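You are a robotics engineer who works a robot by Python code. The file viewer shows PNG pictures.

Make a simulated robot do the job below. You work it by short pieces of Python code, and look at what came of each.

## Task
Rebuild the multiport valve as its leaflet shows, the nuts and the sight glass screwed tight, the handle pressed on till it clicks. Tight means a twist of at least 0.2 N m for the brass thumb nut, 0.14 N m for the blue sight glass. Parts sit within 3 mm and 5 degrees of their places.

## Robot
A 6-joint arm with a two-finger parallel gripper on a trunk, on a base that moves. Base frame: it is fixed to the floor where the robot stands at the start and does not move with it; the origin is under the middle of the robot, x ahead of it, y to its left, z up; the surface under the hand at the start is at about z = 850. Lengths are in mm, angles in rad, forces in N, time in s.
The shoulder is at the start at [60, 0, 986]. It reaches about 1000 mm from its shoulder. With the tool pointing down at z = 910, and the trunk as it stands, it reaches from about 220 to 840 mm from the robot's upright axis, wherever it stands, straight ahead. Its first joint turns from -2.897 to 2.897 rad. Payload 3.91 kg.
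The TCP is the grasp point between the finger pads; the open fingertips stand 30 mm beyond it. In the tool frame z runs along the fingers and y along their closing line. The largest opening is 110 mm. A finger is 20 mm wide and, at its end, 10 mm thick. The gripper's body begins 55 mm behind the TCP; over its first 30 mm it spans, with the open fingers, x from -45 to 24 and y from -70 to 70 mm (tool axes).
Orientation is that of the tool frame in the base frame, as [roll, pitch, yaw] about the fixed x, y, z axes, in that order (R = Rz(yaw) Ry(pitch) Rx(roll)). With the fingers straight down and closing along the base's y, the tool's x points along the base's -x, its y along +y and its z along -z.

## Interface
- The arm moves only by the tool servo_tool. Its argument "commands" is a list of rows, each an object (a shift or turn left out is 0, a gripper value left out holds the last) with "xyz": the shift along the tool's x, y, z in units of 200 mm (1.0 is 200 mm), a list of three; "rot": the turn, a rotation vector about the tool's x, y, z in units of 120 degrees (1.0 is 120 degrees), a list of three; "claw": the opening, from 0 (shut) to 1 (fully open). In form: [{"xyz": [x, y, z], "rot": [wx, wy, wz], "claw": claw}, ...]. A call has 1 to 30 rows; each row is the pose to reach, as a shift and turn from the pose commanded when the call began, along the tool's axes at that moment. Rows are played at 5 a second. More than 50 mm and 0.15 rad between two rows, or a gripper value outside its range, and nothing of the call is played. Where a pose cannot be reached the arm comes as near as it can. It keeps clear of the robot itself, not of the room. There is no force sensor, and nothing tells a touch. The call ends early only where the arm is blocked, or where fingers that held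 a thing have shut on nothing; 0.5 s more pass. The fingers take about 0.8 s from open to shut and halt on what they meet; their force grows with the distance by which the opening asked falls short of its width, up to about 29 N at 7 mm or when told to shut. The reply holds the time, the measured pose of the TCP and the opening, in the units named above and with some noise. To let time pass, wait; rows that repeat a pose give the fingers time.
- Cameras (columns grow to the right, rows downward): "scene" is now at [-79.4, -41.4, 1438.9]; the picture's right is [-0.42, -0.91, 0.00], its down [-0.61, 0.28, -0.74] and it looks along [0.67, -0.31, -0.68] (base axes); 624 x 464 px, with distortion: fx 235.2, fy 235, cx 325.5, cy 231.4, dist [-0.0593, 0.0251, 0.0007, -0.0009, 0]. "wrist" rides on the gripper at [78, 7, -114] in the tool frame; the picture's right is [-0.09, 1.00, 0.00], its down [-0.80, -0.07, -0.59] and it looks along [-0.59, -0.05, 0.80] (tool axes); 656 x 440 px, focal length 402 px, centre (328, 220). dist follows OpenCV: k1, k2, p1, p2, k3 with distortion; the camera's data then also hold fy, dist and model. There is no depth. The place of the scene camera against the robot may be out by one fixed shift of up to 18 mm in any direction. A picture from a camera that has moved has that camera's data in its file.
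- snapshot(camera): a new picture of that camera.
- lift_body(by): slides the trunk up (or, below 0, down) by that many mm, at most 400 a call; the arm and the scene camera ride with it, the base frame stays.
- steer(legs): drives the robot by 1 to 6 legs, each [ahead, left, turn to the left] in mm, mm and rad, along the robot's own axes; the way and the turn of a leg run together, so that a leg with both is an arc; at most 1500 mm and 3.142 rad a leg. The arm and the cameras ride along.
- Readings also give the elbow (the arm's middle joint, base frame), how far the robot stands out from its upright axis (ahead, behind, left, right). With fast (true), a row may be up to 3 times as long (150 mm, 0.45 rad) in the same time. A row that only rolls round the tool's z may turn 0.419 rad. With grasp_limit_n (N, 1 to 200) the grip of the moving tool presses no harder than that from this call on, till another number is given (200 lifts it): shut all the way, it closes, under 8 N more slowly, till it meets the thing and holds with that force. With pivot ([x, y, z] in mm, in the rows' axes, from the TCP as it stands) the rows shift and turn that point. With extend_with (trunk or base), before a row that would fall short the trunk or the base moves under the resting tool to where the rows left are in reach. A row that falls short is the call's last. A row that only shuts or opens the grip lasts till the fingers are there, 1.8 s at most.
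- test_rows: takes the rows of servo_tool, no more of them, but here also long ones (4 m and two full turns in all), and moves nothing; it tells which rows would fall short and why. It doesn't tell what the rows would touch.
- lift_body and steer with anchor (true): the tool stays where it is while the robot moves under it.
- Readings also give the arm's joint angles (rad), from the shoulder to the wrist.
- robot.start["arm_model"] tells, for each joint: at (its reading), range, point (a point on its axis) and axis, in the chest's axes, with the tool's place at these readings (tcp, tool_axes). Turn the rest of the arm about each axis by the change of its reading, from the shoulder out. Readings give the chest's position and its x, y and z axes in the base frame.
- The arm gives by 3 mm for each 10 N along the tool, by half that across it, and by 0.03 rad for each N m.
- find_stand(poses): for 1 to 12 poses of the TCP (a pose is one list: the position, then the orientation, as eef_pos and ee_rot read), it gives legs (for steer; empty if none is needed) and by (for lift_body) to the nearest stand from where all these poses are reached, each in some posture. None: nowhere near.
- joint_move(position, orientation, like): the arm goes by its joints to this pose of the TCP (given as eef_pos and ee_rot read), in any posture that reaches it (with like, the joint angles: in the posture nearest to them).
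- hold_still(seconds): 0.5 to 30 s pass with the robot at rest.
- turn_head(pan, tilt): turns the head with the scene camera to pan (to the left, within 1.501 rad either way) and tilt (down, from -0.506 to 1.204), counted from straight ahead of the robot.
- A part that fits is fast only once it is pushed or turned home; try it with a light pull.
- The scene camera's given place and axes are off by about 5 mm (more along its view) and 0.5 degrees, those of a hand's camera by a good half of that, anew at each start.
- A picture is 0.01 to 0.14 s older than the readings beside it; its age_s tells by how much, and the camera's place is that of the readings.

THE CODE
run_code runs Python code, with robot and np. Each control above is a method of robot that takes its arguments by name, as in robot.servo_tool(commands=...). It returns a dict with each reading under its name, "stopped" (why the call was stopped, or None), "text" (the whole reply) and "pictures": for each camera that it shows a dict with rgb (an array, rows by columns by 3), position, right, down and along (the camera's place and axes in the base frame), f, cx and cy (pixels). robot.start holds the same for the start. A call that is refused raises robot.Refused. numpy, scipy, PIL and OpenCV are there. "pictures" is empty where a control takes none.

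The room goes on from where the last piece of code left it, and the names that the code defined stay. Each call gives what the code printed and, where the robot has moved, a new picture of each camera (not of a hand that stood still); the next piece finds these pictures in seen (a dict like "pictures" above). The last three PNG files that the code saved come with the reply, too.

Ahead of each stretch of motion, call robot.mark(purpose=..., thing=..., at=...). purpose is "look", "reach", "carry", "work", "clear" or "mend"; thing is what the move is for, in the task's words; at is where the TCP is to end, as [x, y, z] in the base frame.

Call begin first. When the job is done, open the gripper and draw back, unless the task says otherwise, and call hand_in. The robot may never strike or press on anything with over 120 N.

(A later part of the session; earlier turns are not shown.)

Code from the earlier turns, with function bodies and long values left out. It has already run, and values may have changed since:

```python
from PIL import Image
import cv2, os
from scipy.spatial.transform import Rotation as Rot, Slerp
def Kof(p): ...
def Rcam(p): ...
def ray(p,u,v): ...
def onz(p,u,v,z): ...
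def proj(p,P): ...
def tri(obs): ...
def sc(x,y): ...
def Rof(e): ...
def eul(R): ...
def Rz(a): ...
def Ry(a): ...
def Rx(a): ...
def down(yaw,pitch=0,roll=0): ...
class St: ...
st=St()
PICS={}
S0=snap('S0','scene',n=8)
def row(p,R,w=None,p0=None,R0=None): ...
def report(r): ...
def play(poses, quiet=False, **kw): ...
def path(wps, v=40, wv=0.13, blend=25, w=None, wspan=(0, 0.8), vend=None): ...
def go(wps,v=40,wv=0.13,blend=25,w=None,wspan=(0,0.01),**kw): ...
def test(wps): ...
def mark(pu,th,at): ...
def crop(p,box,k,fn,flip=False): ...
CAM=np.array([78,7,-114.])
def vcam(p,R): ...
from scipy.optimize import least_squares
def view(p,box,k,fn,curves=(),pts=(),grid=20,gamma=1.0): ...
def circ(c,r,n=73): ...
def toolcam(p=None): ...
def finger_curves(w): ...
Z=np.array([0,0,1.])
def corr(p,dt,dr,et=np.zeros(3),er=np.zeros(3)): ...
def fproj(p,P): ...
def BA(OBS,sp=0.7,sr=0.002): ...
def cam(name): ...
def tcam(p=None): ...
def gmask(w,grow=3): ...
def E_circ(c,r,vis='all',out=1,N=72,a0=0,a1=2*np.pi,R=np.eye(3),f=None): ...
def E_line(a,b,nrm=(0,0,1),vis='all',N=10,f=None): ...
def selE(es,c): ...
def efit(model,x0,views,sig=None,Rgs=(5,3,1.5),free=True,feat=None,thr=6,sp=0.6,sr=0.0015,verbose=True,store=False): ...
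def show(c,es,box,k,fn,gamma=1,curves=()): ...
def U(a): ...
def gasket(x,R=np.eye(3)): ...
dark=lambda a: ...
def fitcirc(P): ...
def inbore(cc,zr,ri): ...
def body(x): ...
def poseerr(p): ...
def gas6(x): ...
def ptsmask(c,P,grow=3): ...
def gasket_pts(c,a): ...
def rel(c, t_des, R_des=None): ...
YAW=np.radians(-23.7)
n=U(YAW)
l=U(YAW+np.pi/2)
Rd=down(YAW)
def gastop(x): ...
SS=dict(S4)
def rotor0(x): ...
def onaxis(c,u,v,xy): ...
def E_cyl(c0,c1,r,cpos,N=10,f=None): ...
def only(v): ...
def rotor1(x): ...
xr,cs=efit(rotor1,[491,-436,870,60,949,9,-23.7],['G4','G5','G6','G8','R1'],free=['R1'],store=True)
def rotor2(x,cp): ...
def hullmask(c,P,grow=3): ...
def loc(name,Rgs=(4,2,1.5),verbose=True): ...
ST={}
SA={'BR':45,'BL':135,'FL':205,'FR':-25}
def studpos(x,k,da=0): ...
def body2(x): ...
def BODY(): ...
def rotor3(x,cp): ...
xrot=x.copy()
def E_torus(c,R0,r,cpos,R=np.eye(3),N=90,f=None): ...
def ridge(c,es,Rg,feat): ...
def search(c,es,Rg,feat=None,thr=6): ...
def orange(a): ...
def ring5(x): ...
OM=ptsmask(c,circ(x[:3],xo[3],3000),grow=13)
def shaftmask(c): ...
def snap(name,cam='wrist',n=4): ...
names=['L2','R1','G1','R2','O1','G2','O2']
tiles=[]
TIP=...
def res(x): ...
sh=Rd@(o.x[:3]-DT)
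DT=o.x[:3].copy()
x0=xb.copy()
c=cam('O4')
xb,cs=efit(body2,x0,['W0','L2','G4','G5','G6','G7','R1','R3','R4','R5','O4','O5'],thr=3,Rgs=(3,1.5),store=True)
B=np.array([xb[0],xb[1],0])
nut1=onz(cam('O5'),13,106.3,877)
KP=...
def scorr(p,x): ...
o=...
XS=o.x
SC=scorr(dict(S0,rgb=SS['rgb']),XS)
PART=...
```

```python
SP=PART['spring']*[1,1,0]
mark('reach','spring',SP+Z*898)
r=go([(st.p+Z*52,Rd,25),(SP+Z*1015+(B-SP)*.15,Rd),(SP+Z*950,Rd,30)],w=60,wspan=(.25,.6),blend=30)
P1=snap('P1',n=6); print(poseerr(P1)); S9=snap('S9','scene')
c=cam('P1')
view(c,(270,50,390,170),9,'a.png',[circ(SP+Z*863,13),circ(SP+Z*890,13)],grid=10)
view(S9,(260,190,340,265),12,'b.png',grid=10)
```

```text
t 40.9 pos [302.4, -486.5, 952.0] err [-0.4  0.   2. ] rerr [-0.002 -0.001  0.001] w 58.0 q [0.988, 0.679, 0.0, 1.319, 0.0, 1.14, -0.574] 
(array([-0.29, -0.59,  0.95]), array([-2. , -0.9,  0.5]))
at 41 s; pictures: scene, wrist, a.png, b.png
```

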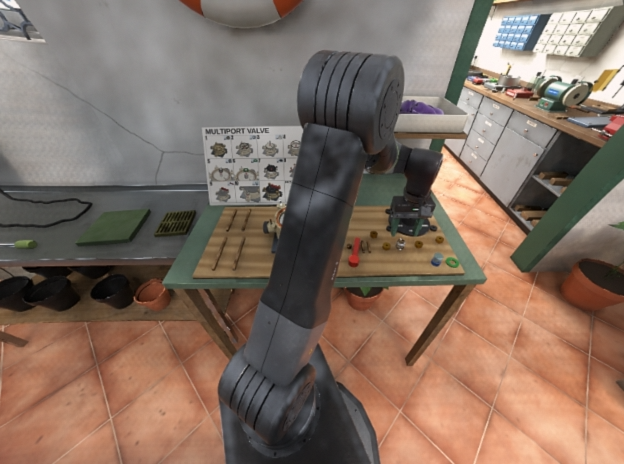

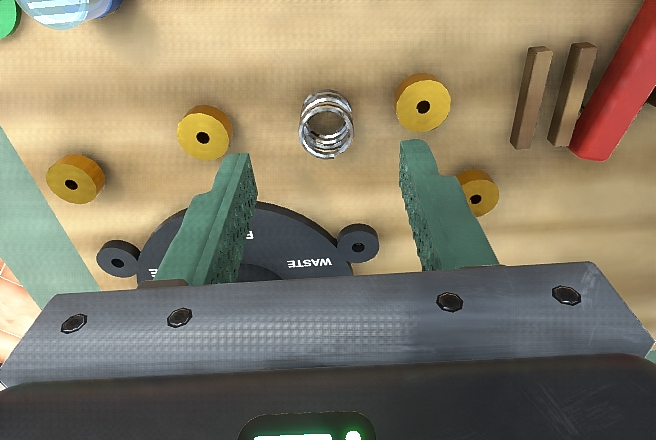

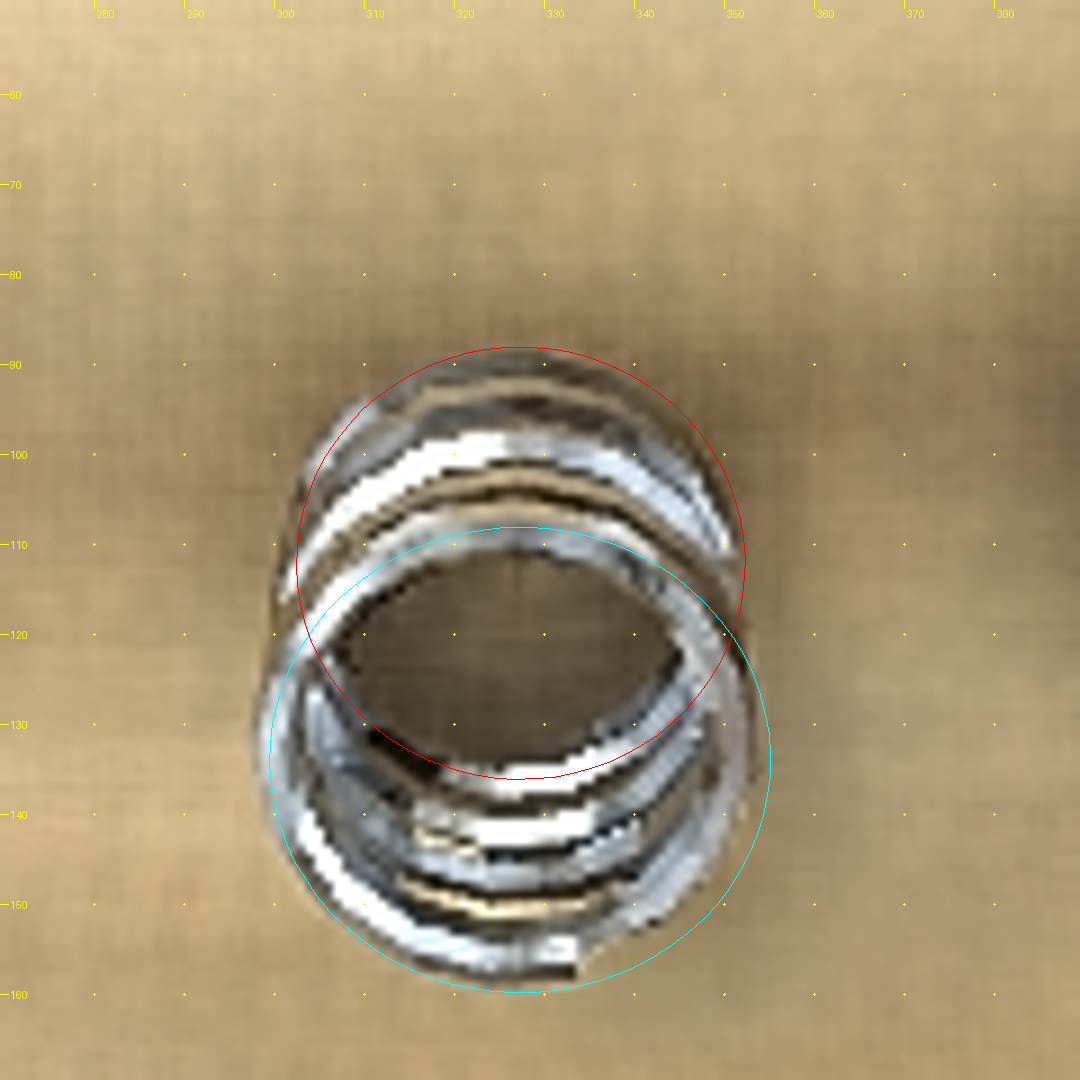

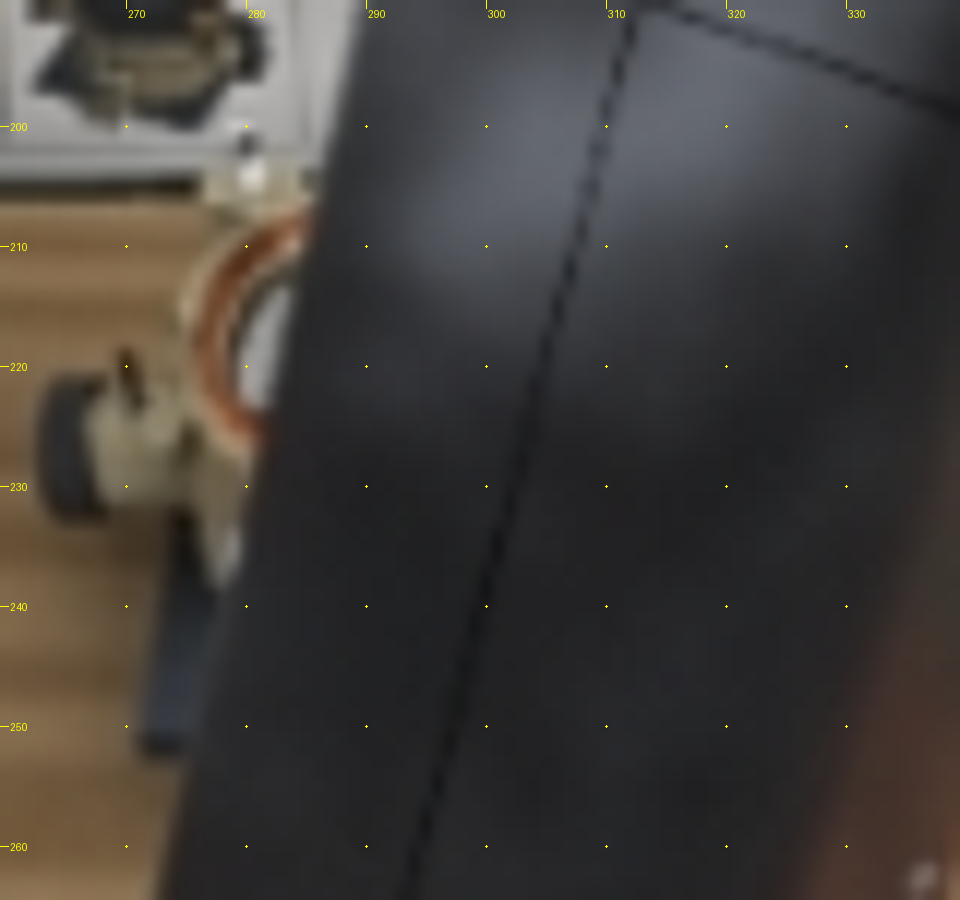

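```python
def nutm(c,r,h,rh,R=np.eye(3)):
    return [E_circ(c,r,'all',N=48,R=R),E_circ(c-R@Z*h,r,'front',N=48,R=R),E_circ(c,rh,'all',N=24,R=R)]
def nuts(x): return sum([nutm(np.r_[x[4+2*i:6+2*i],x[0]],x[1],x[2],x[3]) for i in range(4)],[])
x0=np.r_[877,13,14,3.3,np.ravel([onz(c,u,v,877)[:2] for u,v in [(475.5,199),(423,106.5),(203,137.5),(71.5,184.5)]])]
xn,cs=efit(nuts,x0,['P1','O5','O6'],free=['P1'],Rgs=(3,2,1.5),store=True)
show(cs[0],nuts(xn),(30,60,520,230),3,'a.png')
c=cs[0]; SP=onz(c,326.2,131.8,887)*[1,1,0]; print(SP,c['t']-st.p)
r=go([(SP+Z*920,Rd,20),(SP+Z*897.5,Rd,12)],w=38,blend=5)
P2=snap('P2',n=6); print(poseerr(P2)); c=cam('P2')
view(c,(250,100,410,240),8,'b.png',[circ(SP+Z*863,13),circ(SP+Z*888,13),circ(np.r_[c['t'][:2],888],13)],grid=10)
```

```text
x  [ 877.234   12.878   11.05     3.173  381.498 -435.836  317.203 -442.517  279.018 -545.648  266.342 -626.416]
sd [0.517 0.044 0.109 0.035 0.068 0.498 0.227 0.498 0.356 0.731 0.449 0.971]
  P1 304 med 0.12 [ 0.13 -0.41  0.11] [-0.5 -0.2 -0.2]
  O5 79 med 0.22 [0. 0. 0.] [0. 0. 0.]
  O6 59 med 0.52 [0. 0. 0.] [0. 0. 0.]
[ 302.478 -487.343    0.   ] [-0.162 -1.     1.068]
t 42.2 pos [303.8, -486.2, 895.9] err [ 1.3  1.1 -1.6] rerr [ 0.    -0.     0.001] w 38.3 q [0.988, 0.756, 0.0, 1.367, 0.0, 1.019, -0.574] 
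(array([ 0.72,  0.13, -1.61]), array([ 0.8, -0.2,  1.3]))
at 42 s; pictures: scene, wrist, a.png, b.png
```

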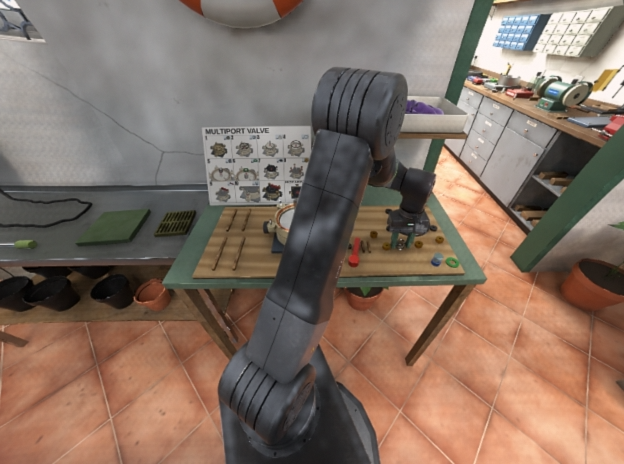

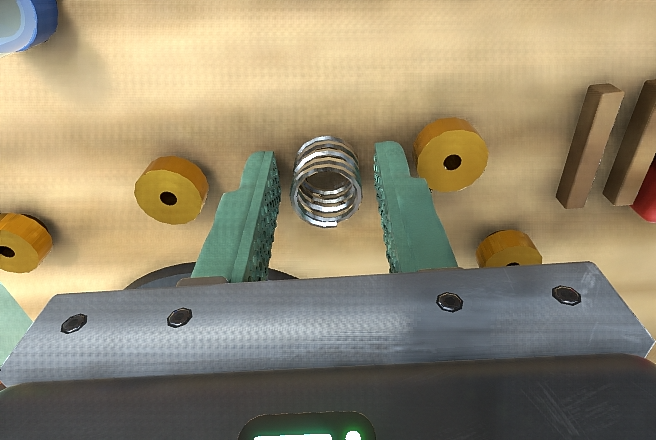

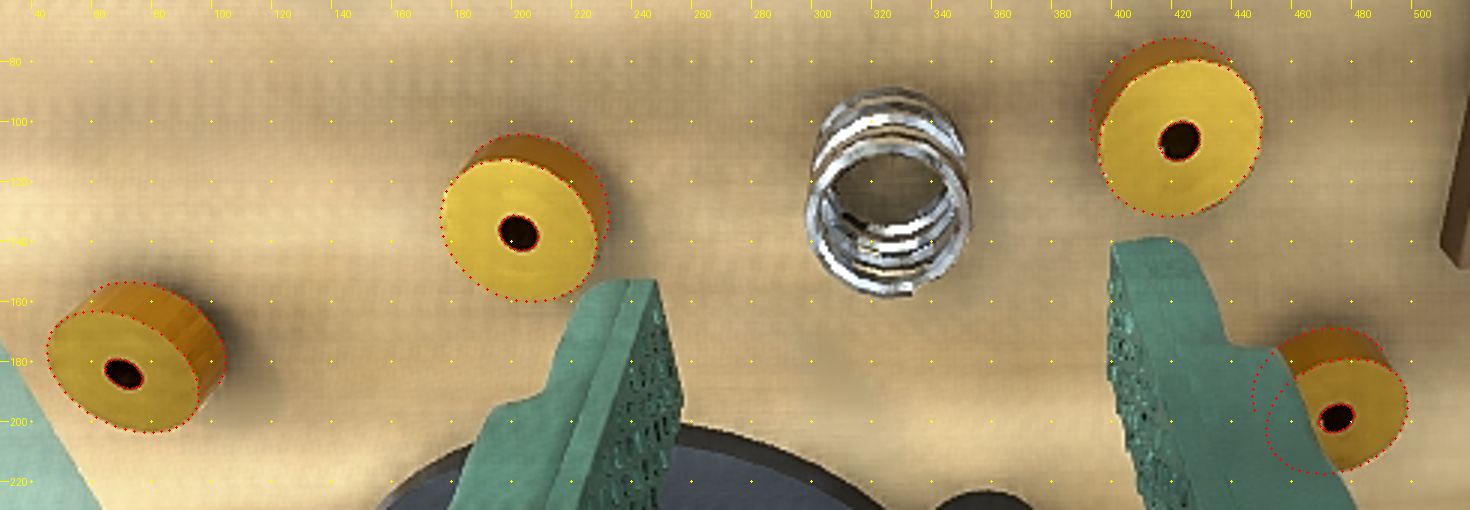

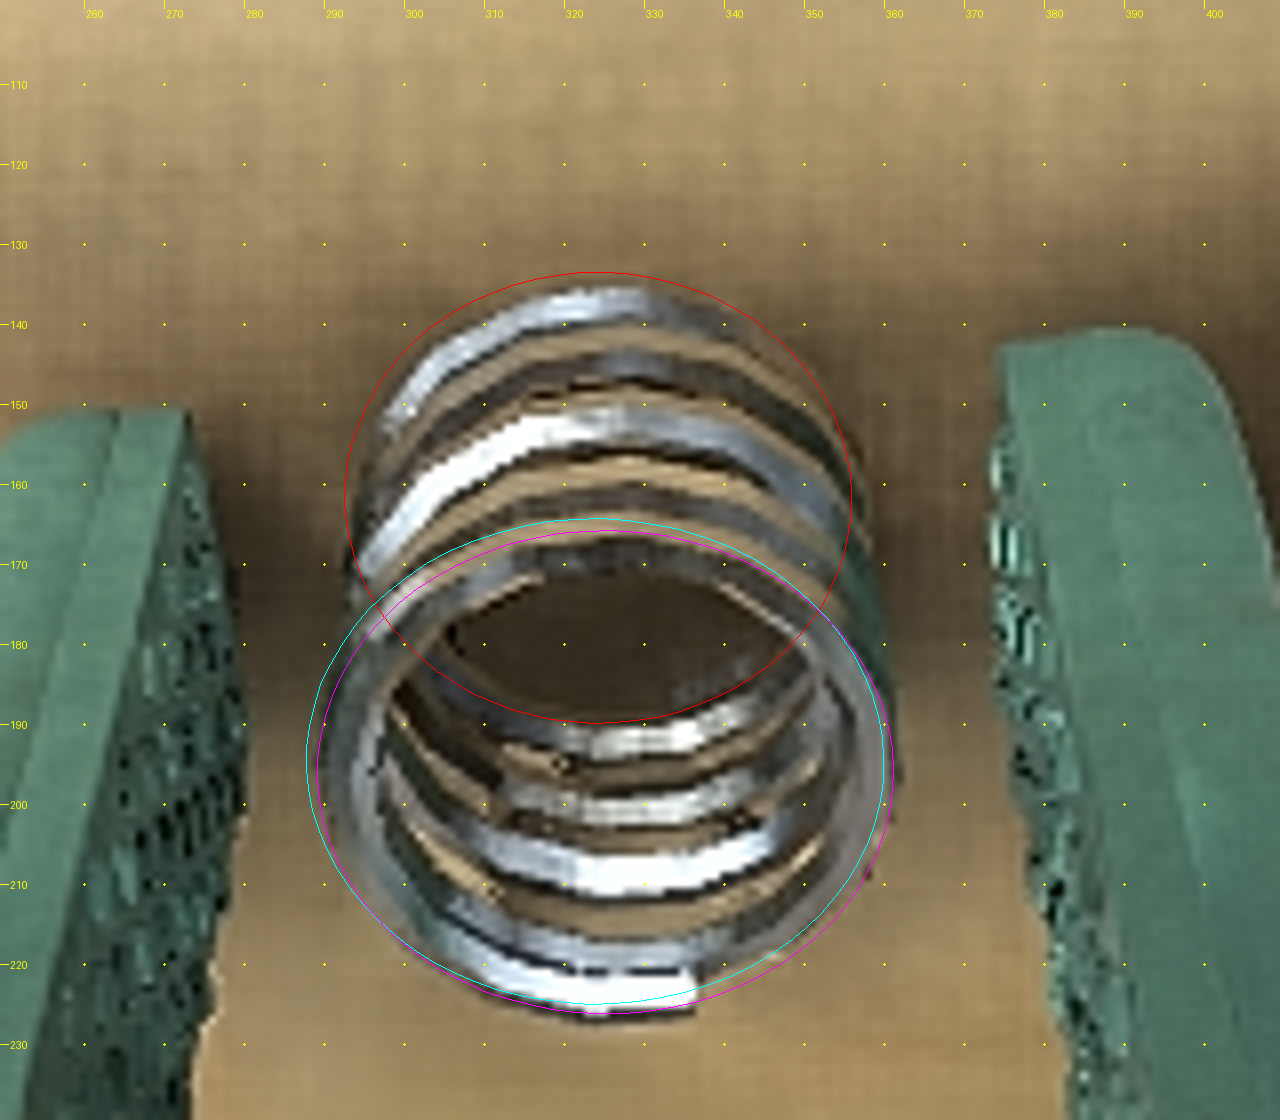

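```python
r=play([(st.p,st.R,0)],grasp_limit_n=15)
P3=snap('P3',n=4); c=cam('P3'); spz=c['t'][2]-863; print(spz)
SH=np.array([xrot[0],xrot[1],0])
mark('carry','spring',SH+Z*967)
r=go([(st.p+Z*50,Rd,25),(st.p*[1,1,0]*.45+SH*.55+Z*1072,Rd),(SH+Z*1072,Rd),(SH+Z*1051,Rd,15)],blend=30)
P4=snap('P4',n=4); print(poseerr(P4)); c=cam('P4')
def innermask(c): return hullmask(c,np.vstack([circ(SH+Z*932,9.5),circ(SH+Z*1011,9.5)]))|hullmask(c,circ(B+Z*943,70),1)
def heldmask(c,r,z0,z1): return hullmask(c,c['t']+np.vstack([circ([0,0,z0],r),circ([0,0,z1],r)])@c['Rt'].T)
P4['mask']=innermask(c)|heldmask(c,13,6,33)
c=loc('P4'); tip=c['t']+c['Rt']@[0,0,spz]; print(tip,tip[:2]-SH[:2],c['t']-st.p)
show(c,BODY(),(130,0,530,260),3.5,'a.png',curves=[circ(SH+Z*1009,9),circ(tip,13),circ(tip+Z*25,13),circ(B+Z*943.2,66.3)])
```

```text
t 43.4 pos [303.6, -488.2, 896.6] err [ 1.1 -0.9 -0.9] rerr [0.002 0.    0.   ] w 27.8 q [0.988, 0.757, 0.0, 1.361, 0.0, 1.023, -0.574] 
33.983341731892665
t 47.2 pos [492.5, -207.1, 1050.9] err [-0.5 -0.3 -0.1] rerr [0.002 0.    0.   ] w 27.8 q [0.309, 0.443, 0.0, 1.384, 0.002, 1.314, 0.105] 
(array([-0.21, -0.29, -0.38]), array([1.4, 0.4, 0.1]))
x  [0.]
sd [1.]
  P4 119 med 0.15 [ 0.14 -0.56 -0.57] [-0.7  0.3  0.6]
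[ 492.939 -207.617 1016.063] [-0.092 -0.831] [-0.067 -0.852 -0.953]
at 47 s; pictures: scene, wrist, a.png
```

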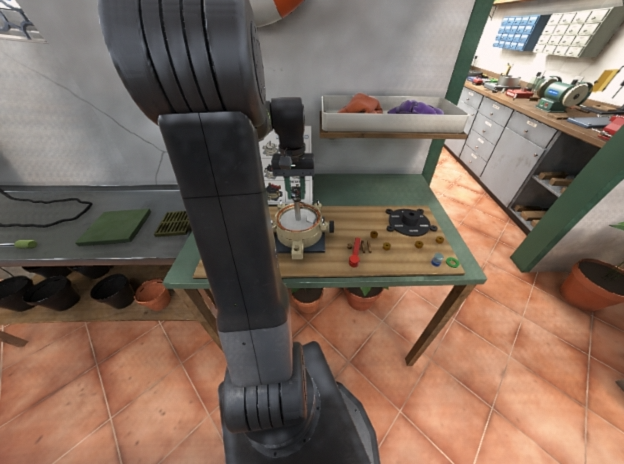

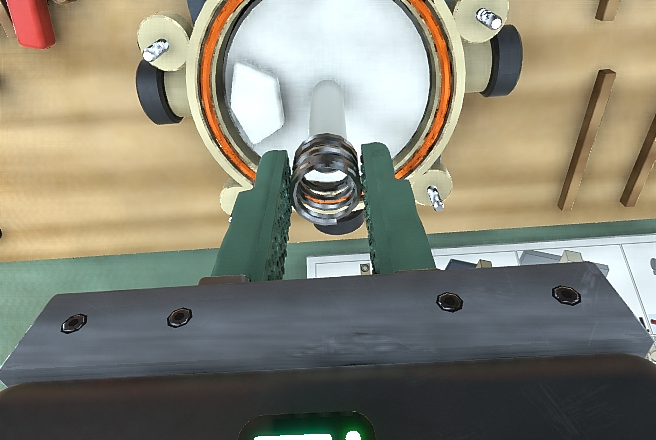

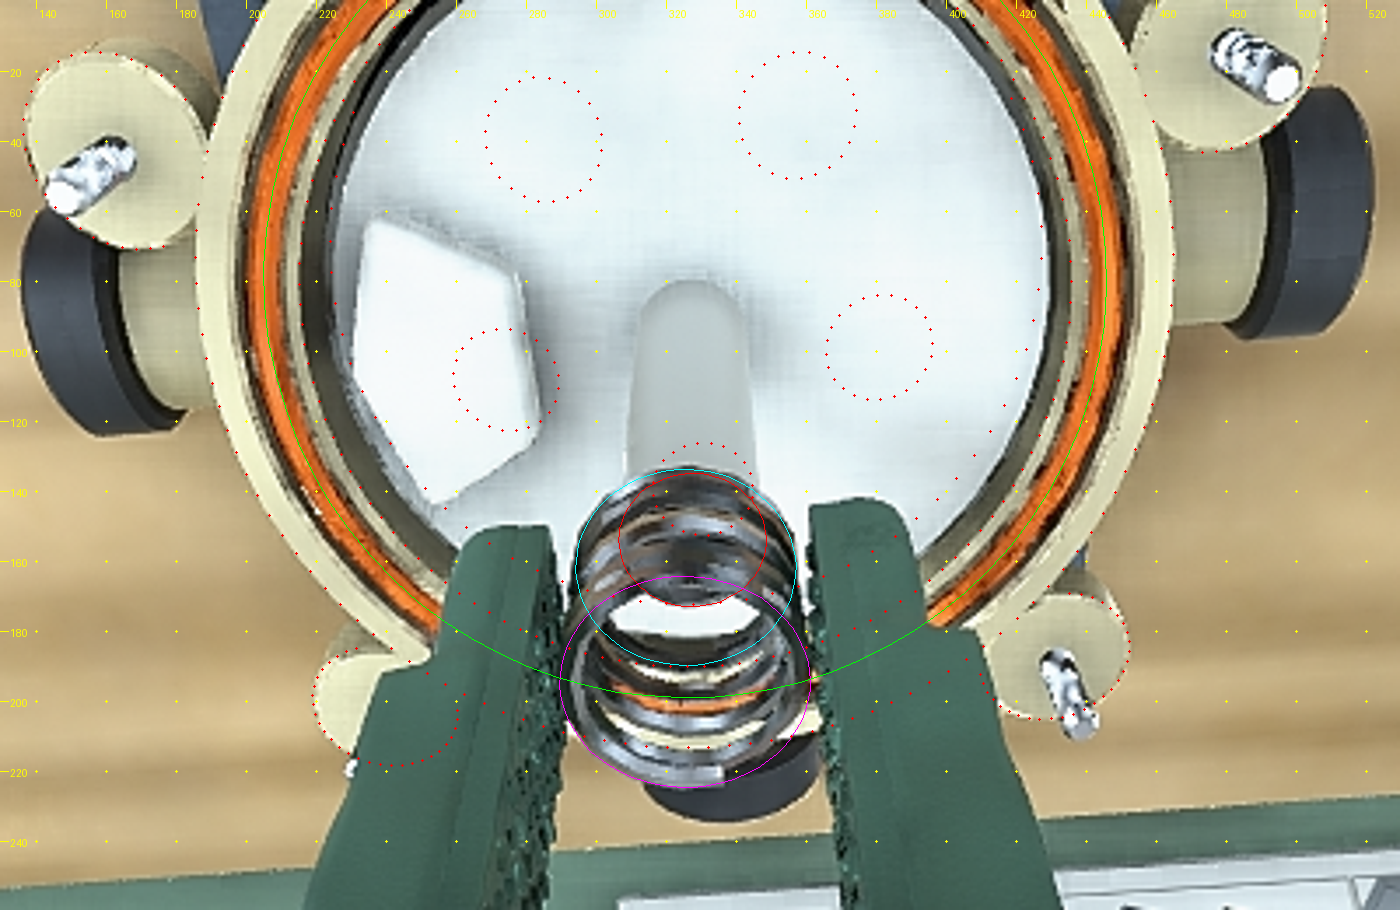

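```python
r=go([(st.p+np.array([0,.5,-3]),None,4),(st.p+np.array([0,.5,-16]),None,5)],blend=1)
P5=snap('P5',n=4); print(poseerr(P5)); c=cam('P5')
P5['mask']=innermask(c)|heldmask(c,13,6,33)
c=loc('P5'); tip=c['t']+c['Rt']@[0,0,spz]; print(tip,tip[:2]-SH[:2],c['t']-st.p)
view(c,(250,100,410,240),7,'a.png',curves=[circ(SH+Z*1009,9),circ(tip,13),circ(tip+Z*25,13)])
```

```text
t 48.5 pos [492.5, -207.6, 1034.2] err [-0.5 -1.3 -0.8] rerr [ 0.001 -0.001  0.   ] w 27.8 q [0.309, 0.456, 0.0, 1.414, 0.002, 1.271, 0.105] 
(array([-0.32, -0.42, -0.41]), array([ 1.5, -0.6,  0.4]))
x  [0.]
sd [1.]
  P5 121 med 0.15 [-0.01 -0.45 -0.36] [-0.6  0.9  0.6]
[ 492.683 -207.125 1000.249] [-0.348 -0.339] [-0.338 -0.87  -0.768]
at 48 s; pictures: scene, wrist, a.png
```

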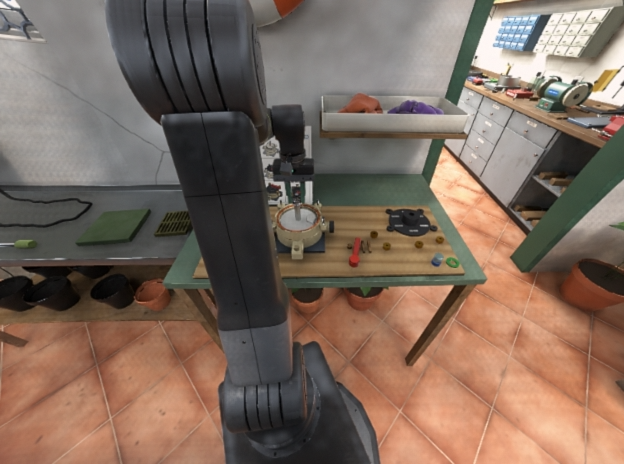

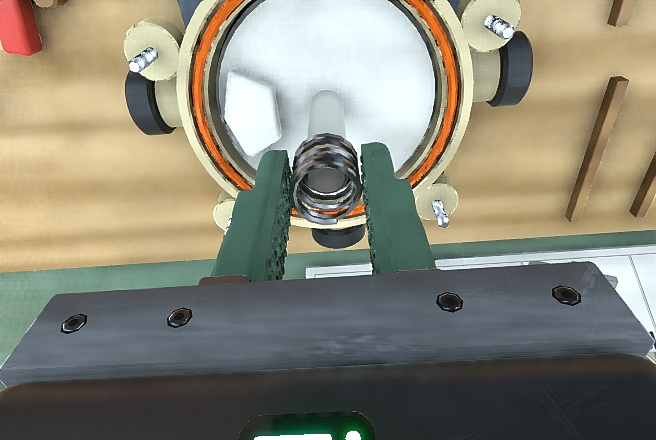

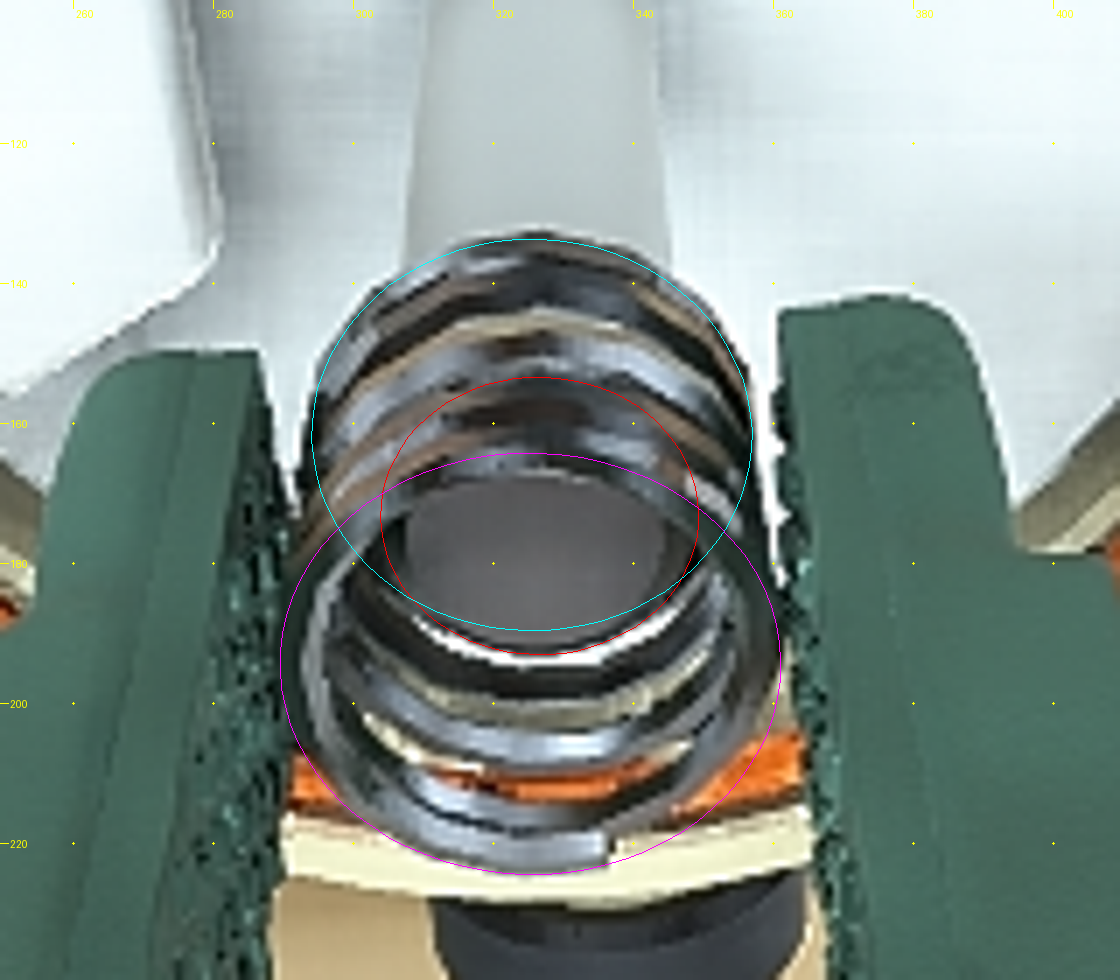

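```python
r=go([(st.p+np.array([.2,.1,937.5-tip[2]]),None,14)])
mark('clear','spring',st.p+Z*90)
r=play([(st.p,st.R,36)])
P6=snap('P6',n=4); print(poseerr(P6)); c=cam('P6')
P6['mask']=innermask(c)
c=loc('P6')
view(c,(200,70,460,290),5,'a.png',curves=[circ(SH+Z*1009,9),circ(SH+Z*932.5,13),circ(SH+Z*957.5,13)])
```

```text
t 49.9 pos [493.8, -203.7, 973.2] err [0.6 2.5 0.9] rerr [0.003 0.002 0.   ] w 27.8 q [0.305, 0.529, 0.0, 1.499, 0.002, 1.115, 0.106] 
t 50.7 pos [493.6, -204.1, 972.7] err [0.4 2.1 0.4] rerr [0.003 0.002 0.   ] w 35.7 q [0.307, 0.529, 0.0, 1.499, 0.002, 1.115, 0.106] 
(array([-0.59,  1.03, -0.45]), array([1.9, 3. , 0.2]))
x  [0.]
sd [1.]
  P6 108 med 0.17 [ 0.32 -1.03  0.27] [-0.9  0.1  0.3]
at 51 s; pictures: scene, wrist, a.png
```

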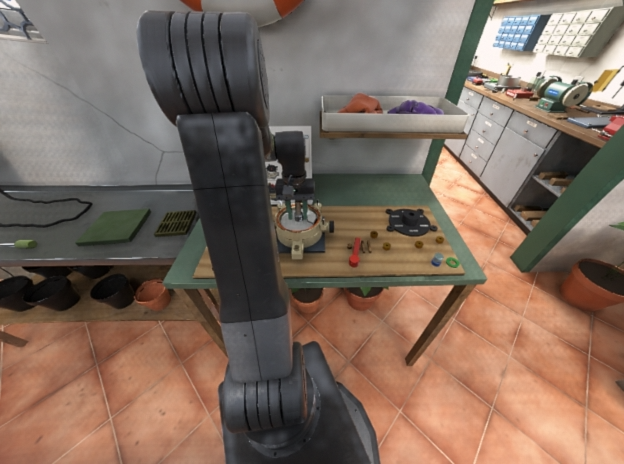

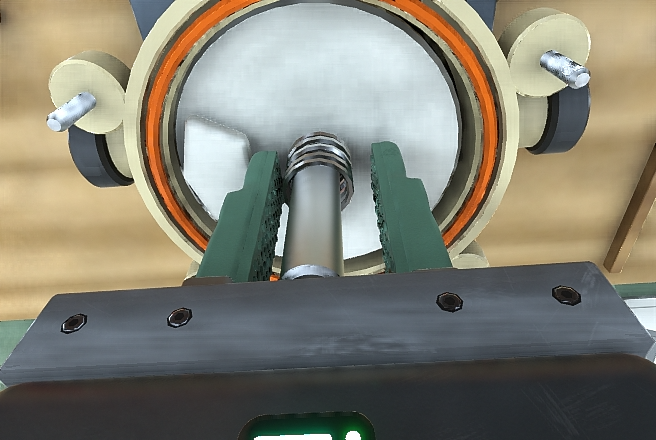

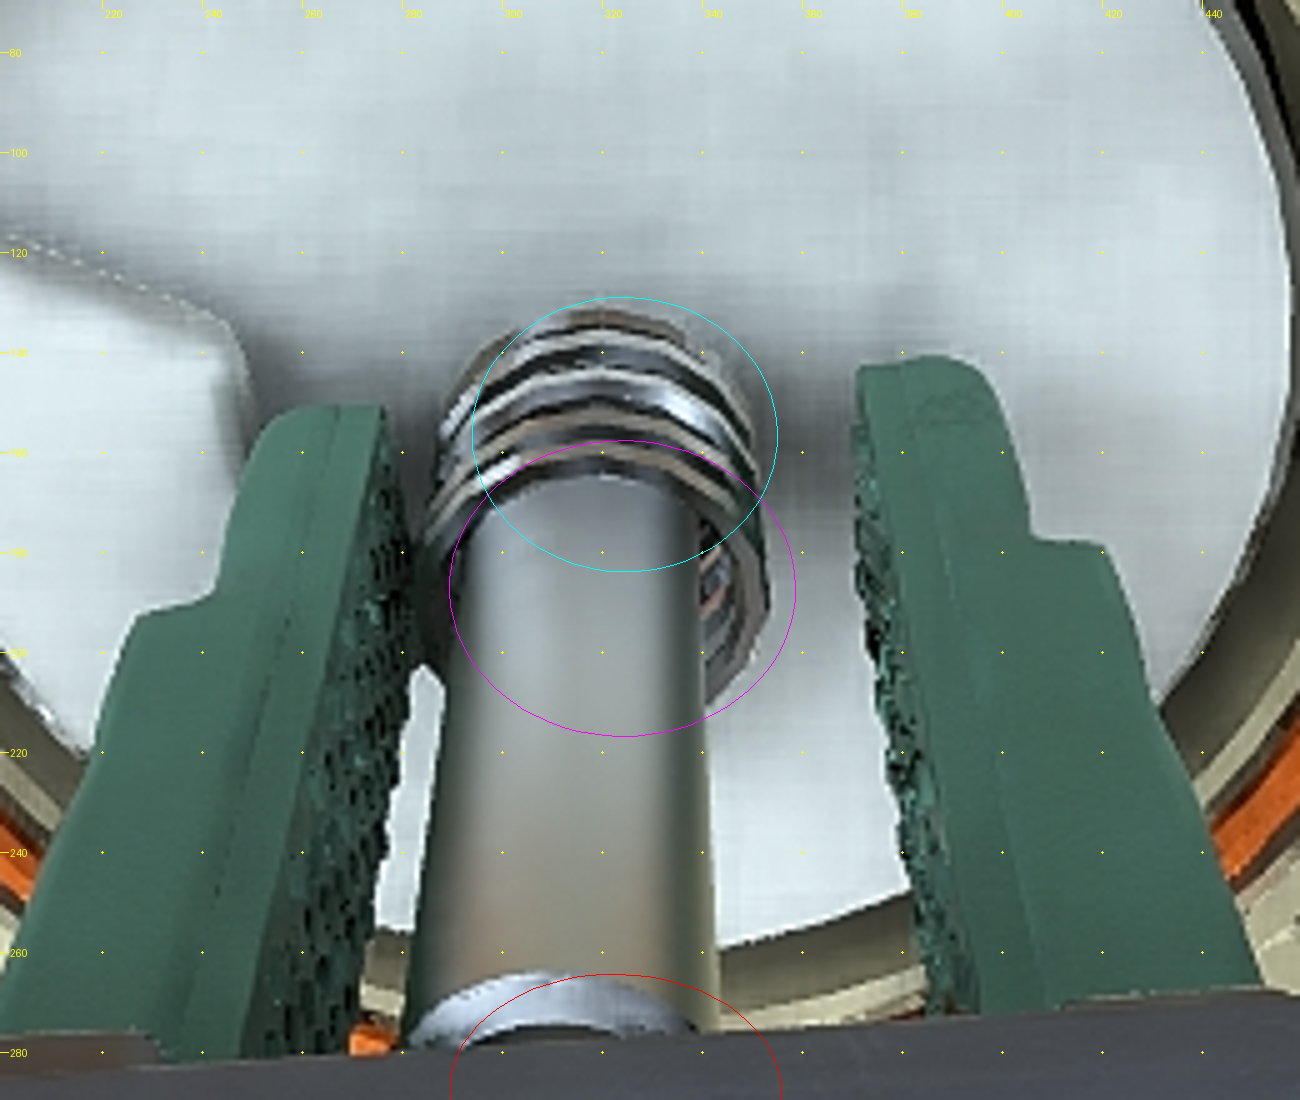

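```python
show(c,BODY(),(30,0,630,290),2.4,'a.png',curves=[circ(SH+Z*930.7,60.4)])
def rotor4(x,cp):
    c=x[:3]; return [E_circ(c+Z*1.8,x[3],'all',N=120,f=inbore(xb,xb[5],xb[6]+1)),E_circ(c+Z*(xr[4]-xr[2]),xr[5],'all',N=36)]+E_cyl(c+Z*42,c+Z*75,xr[5],cp,N=20)
USEMASK=False
x,cs=efit(lambda x:rotor4(x,c['position']),[*(xrot[:3]-2.3*l),58.6],['P6'],free=False,Rgs=(3,2,1.5)); print(x[:2]-B[:2])
show(c,rotor4(x,c['position']),(160,0,500,290),4,'b.png',1.5)
c5=cam('P5'); x5,cs=efit(lambda x:rotor4(x,c5['position'])[:1],[*(xrot[:3]),x[3]],['P5'],sig=[5,5,5,.01],free=False,Rgs=(3,2,1.5)); print(x5[:2]-B[:2]); USEMASK=True
```

```text
x  [ 491.517 -209.568  930.88    58.753]
sd [0.183 0.119 0.38  0.158]
  P6 119 med 0.18 [0. 0. 0.] [0. 0. 0.]
[-0.852 -1.903]
x  [ 493.263 -207.109  930.798   58.753]
sd [0.073 0.058 0.183 0.01 ]
  P5 74 med 0.11 [0. 0. 0.] [0. 0. 0.]
[0.894 0.557]
at 51 s; pictures: a.png, b.png
```

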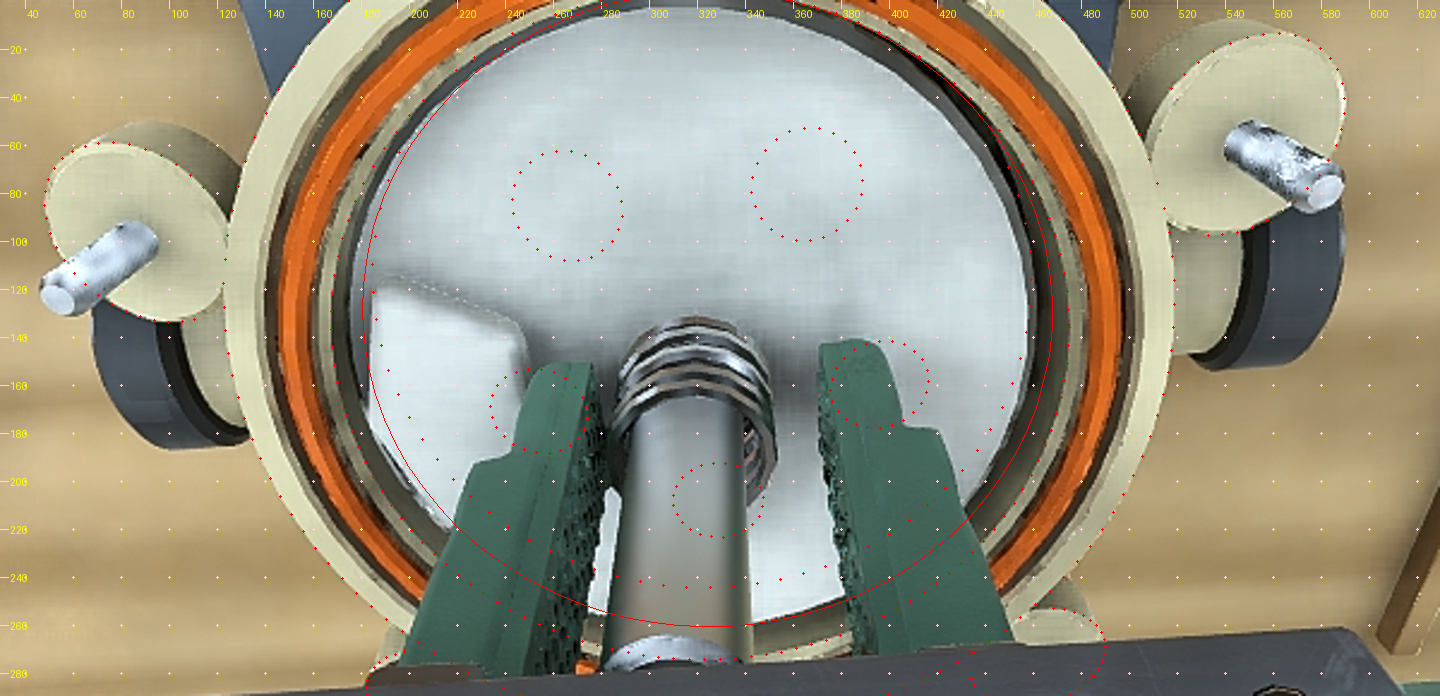

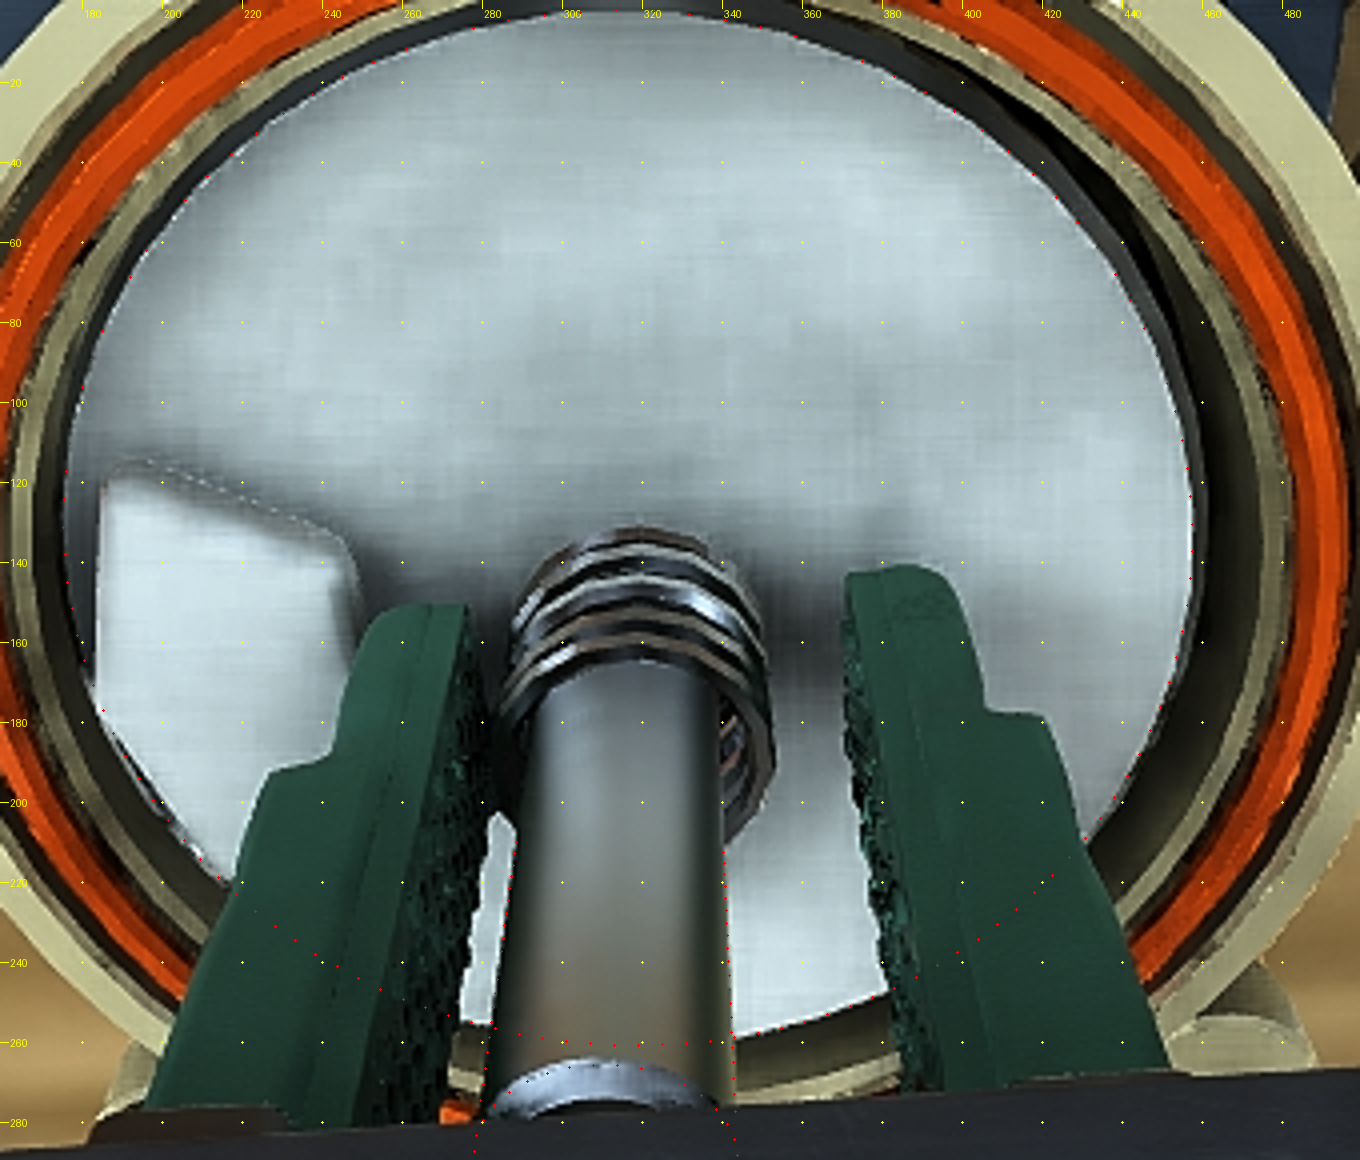

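```python
X,e=tri([(cam('O5'),369,95),(cam('R5'),217,88.5)]); print('boss corner',X,e)
xrot[:3]=x[:3]; SH=np.array([xrot[0],xrot[1],0])
WA=PART['washer']*[1,1,0]+[-2,0,0]
print('glass from washer',(PART['glass']-WA)@n,(PART['glass']-WA)@l)
view(cam('P1'),(0,0,160,70),8,'a.png',[circ(WA+Z*867,22),circ(PART['glass'],14),circ(PART['glass']+Z*30,14)],grid=10)
view(SC,(420,240,470,280),20,'b.png',[circ(WA+Z*867,22),circ(PART['glass'],14),circ(PART['glass']+Z*30,14)],grid=10)
```

```text
boss corner [ 452.626 -240.973  937.849] [[0.1, -0.7], [0.0, 0.6]]
glass from washer 3.1202256570738105 52.216180369594866
at 51 s; pictures: a.png, b.png
```

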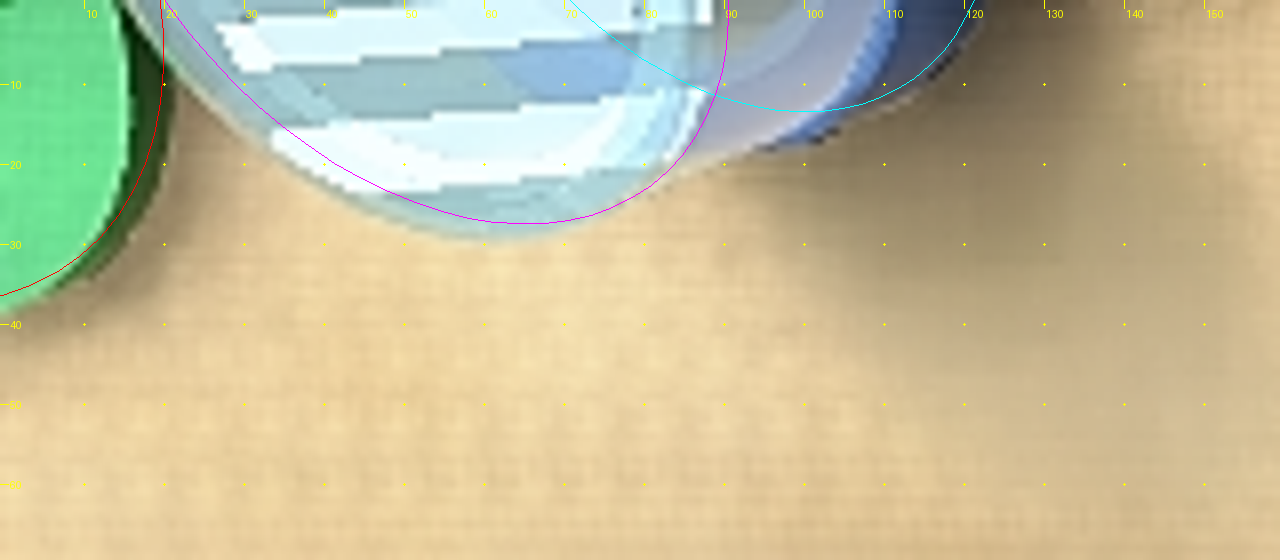

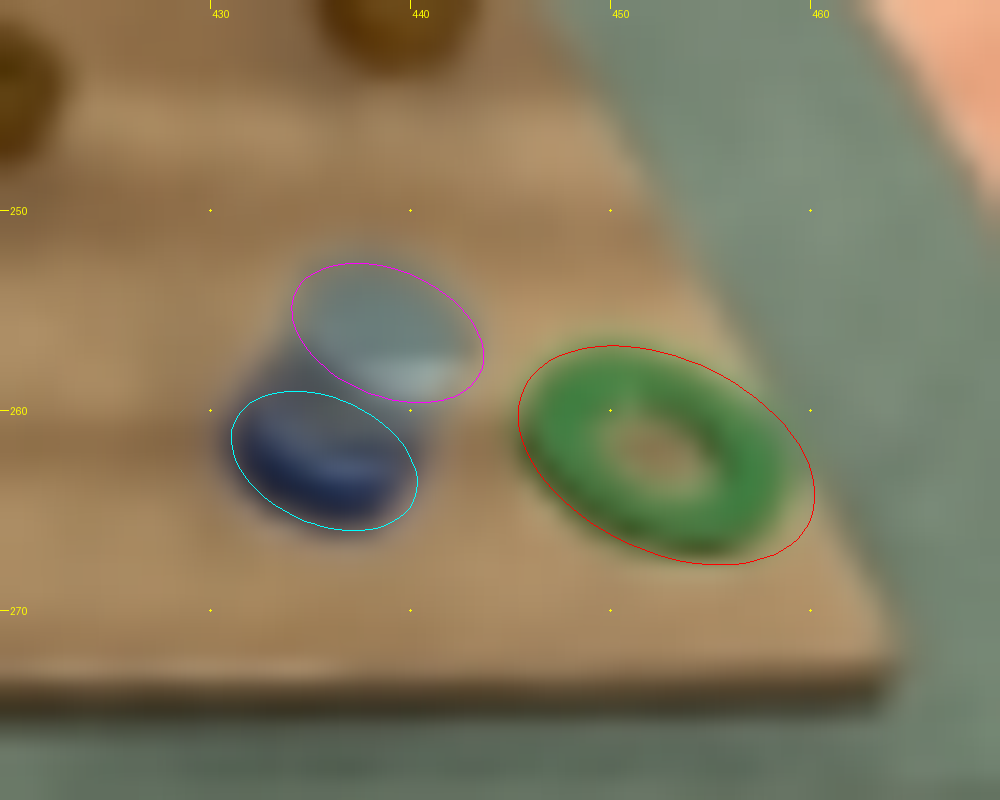

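```python
WA=PART['washer']*[1,1,0]
Rw=down(YAW-np.radians(50))
mark('reach','green washer',WA+Z*894)
r=go([(st.p+Z*95,Rd,25),(WA*.85+SH*.15+Z*1040,Rw),(WA+Z*925,Rw,30)],w=56,wspan=(.35,.6),blend=20)
A1=snap('A1',n=6); print(poseerr(A1)); c=cam('A1')
def washer(x,R=np.eye(3)):
    c=x[:3]; b=c-R@Z*x[5]; return [E_circ(c,x[3],'all',N=60,R=R),E_circ(c,x[4],'all',N=40,R=R)]
green=lambda a: a[...,1]-a[...,0]
xw,cs=efit(washer,[*WA[:2],867,20.5,10.5,4],['A1','P1'],feat=green,free=False,Rgs=(7,4,2,1.5))
show(c,washer(xw),(230,20,530,220),4.5,'a.png')
```

```text
t 56.1 pos [176.5, -593.8, 926.7] err [-2.   0.8  1.7] rerr [-0.002  0.     0.002] w 56.8 q [1.267, 0.829, 0.0, 1.121, -0.002, 1.187, 0.016] 
(array([-1.59,  0.33,  1.81]), array([-1.8, -0.2,  3.7]))
x  [ 178.206 -598.354  864.698   20.054    9.56     4.   ]
sd [ 0.047  0.149  0.266  0.045  0.071 50.   ]
  A1 100 med 0.3 [0. 0. 0.] [0. 0. 0.]
  P1 10 med 0.33 [0. 0. 0.] [0. 0. 0.]
at 56 s; pictures: scene, wrist, a.png
```

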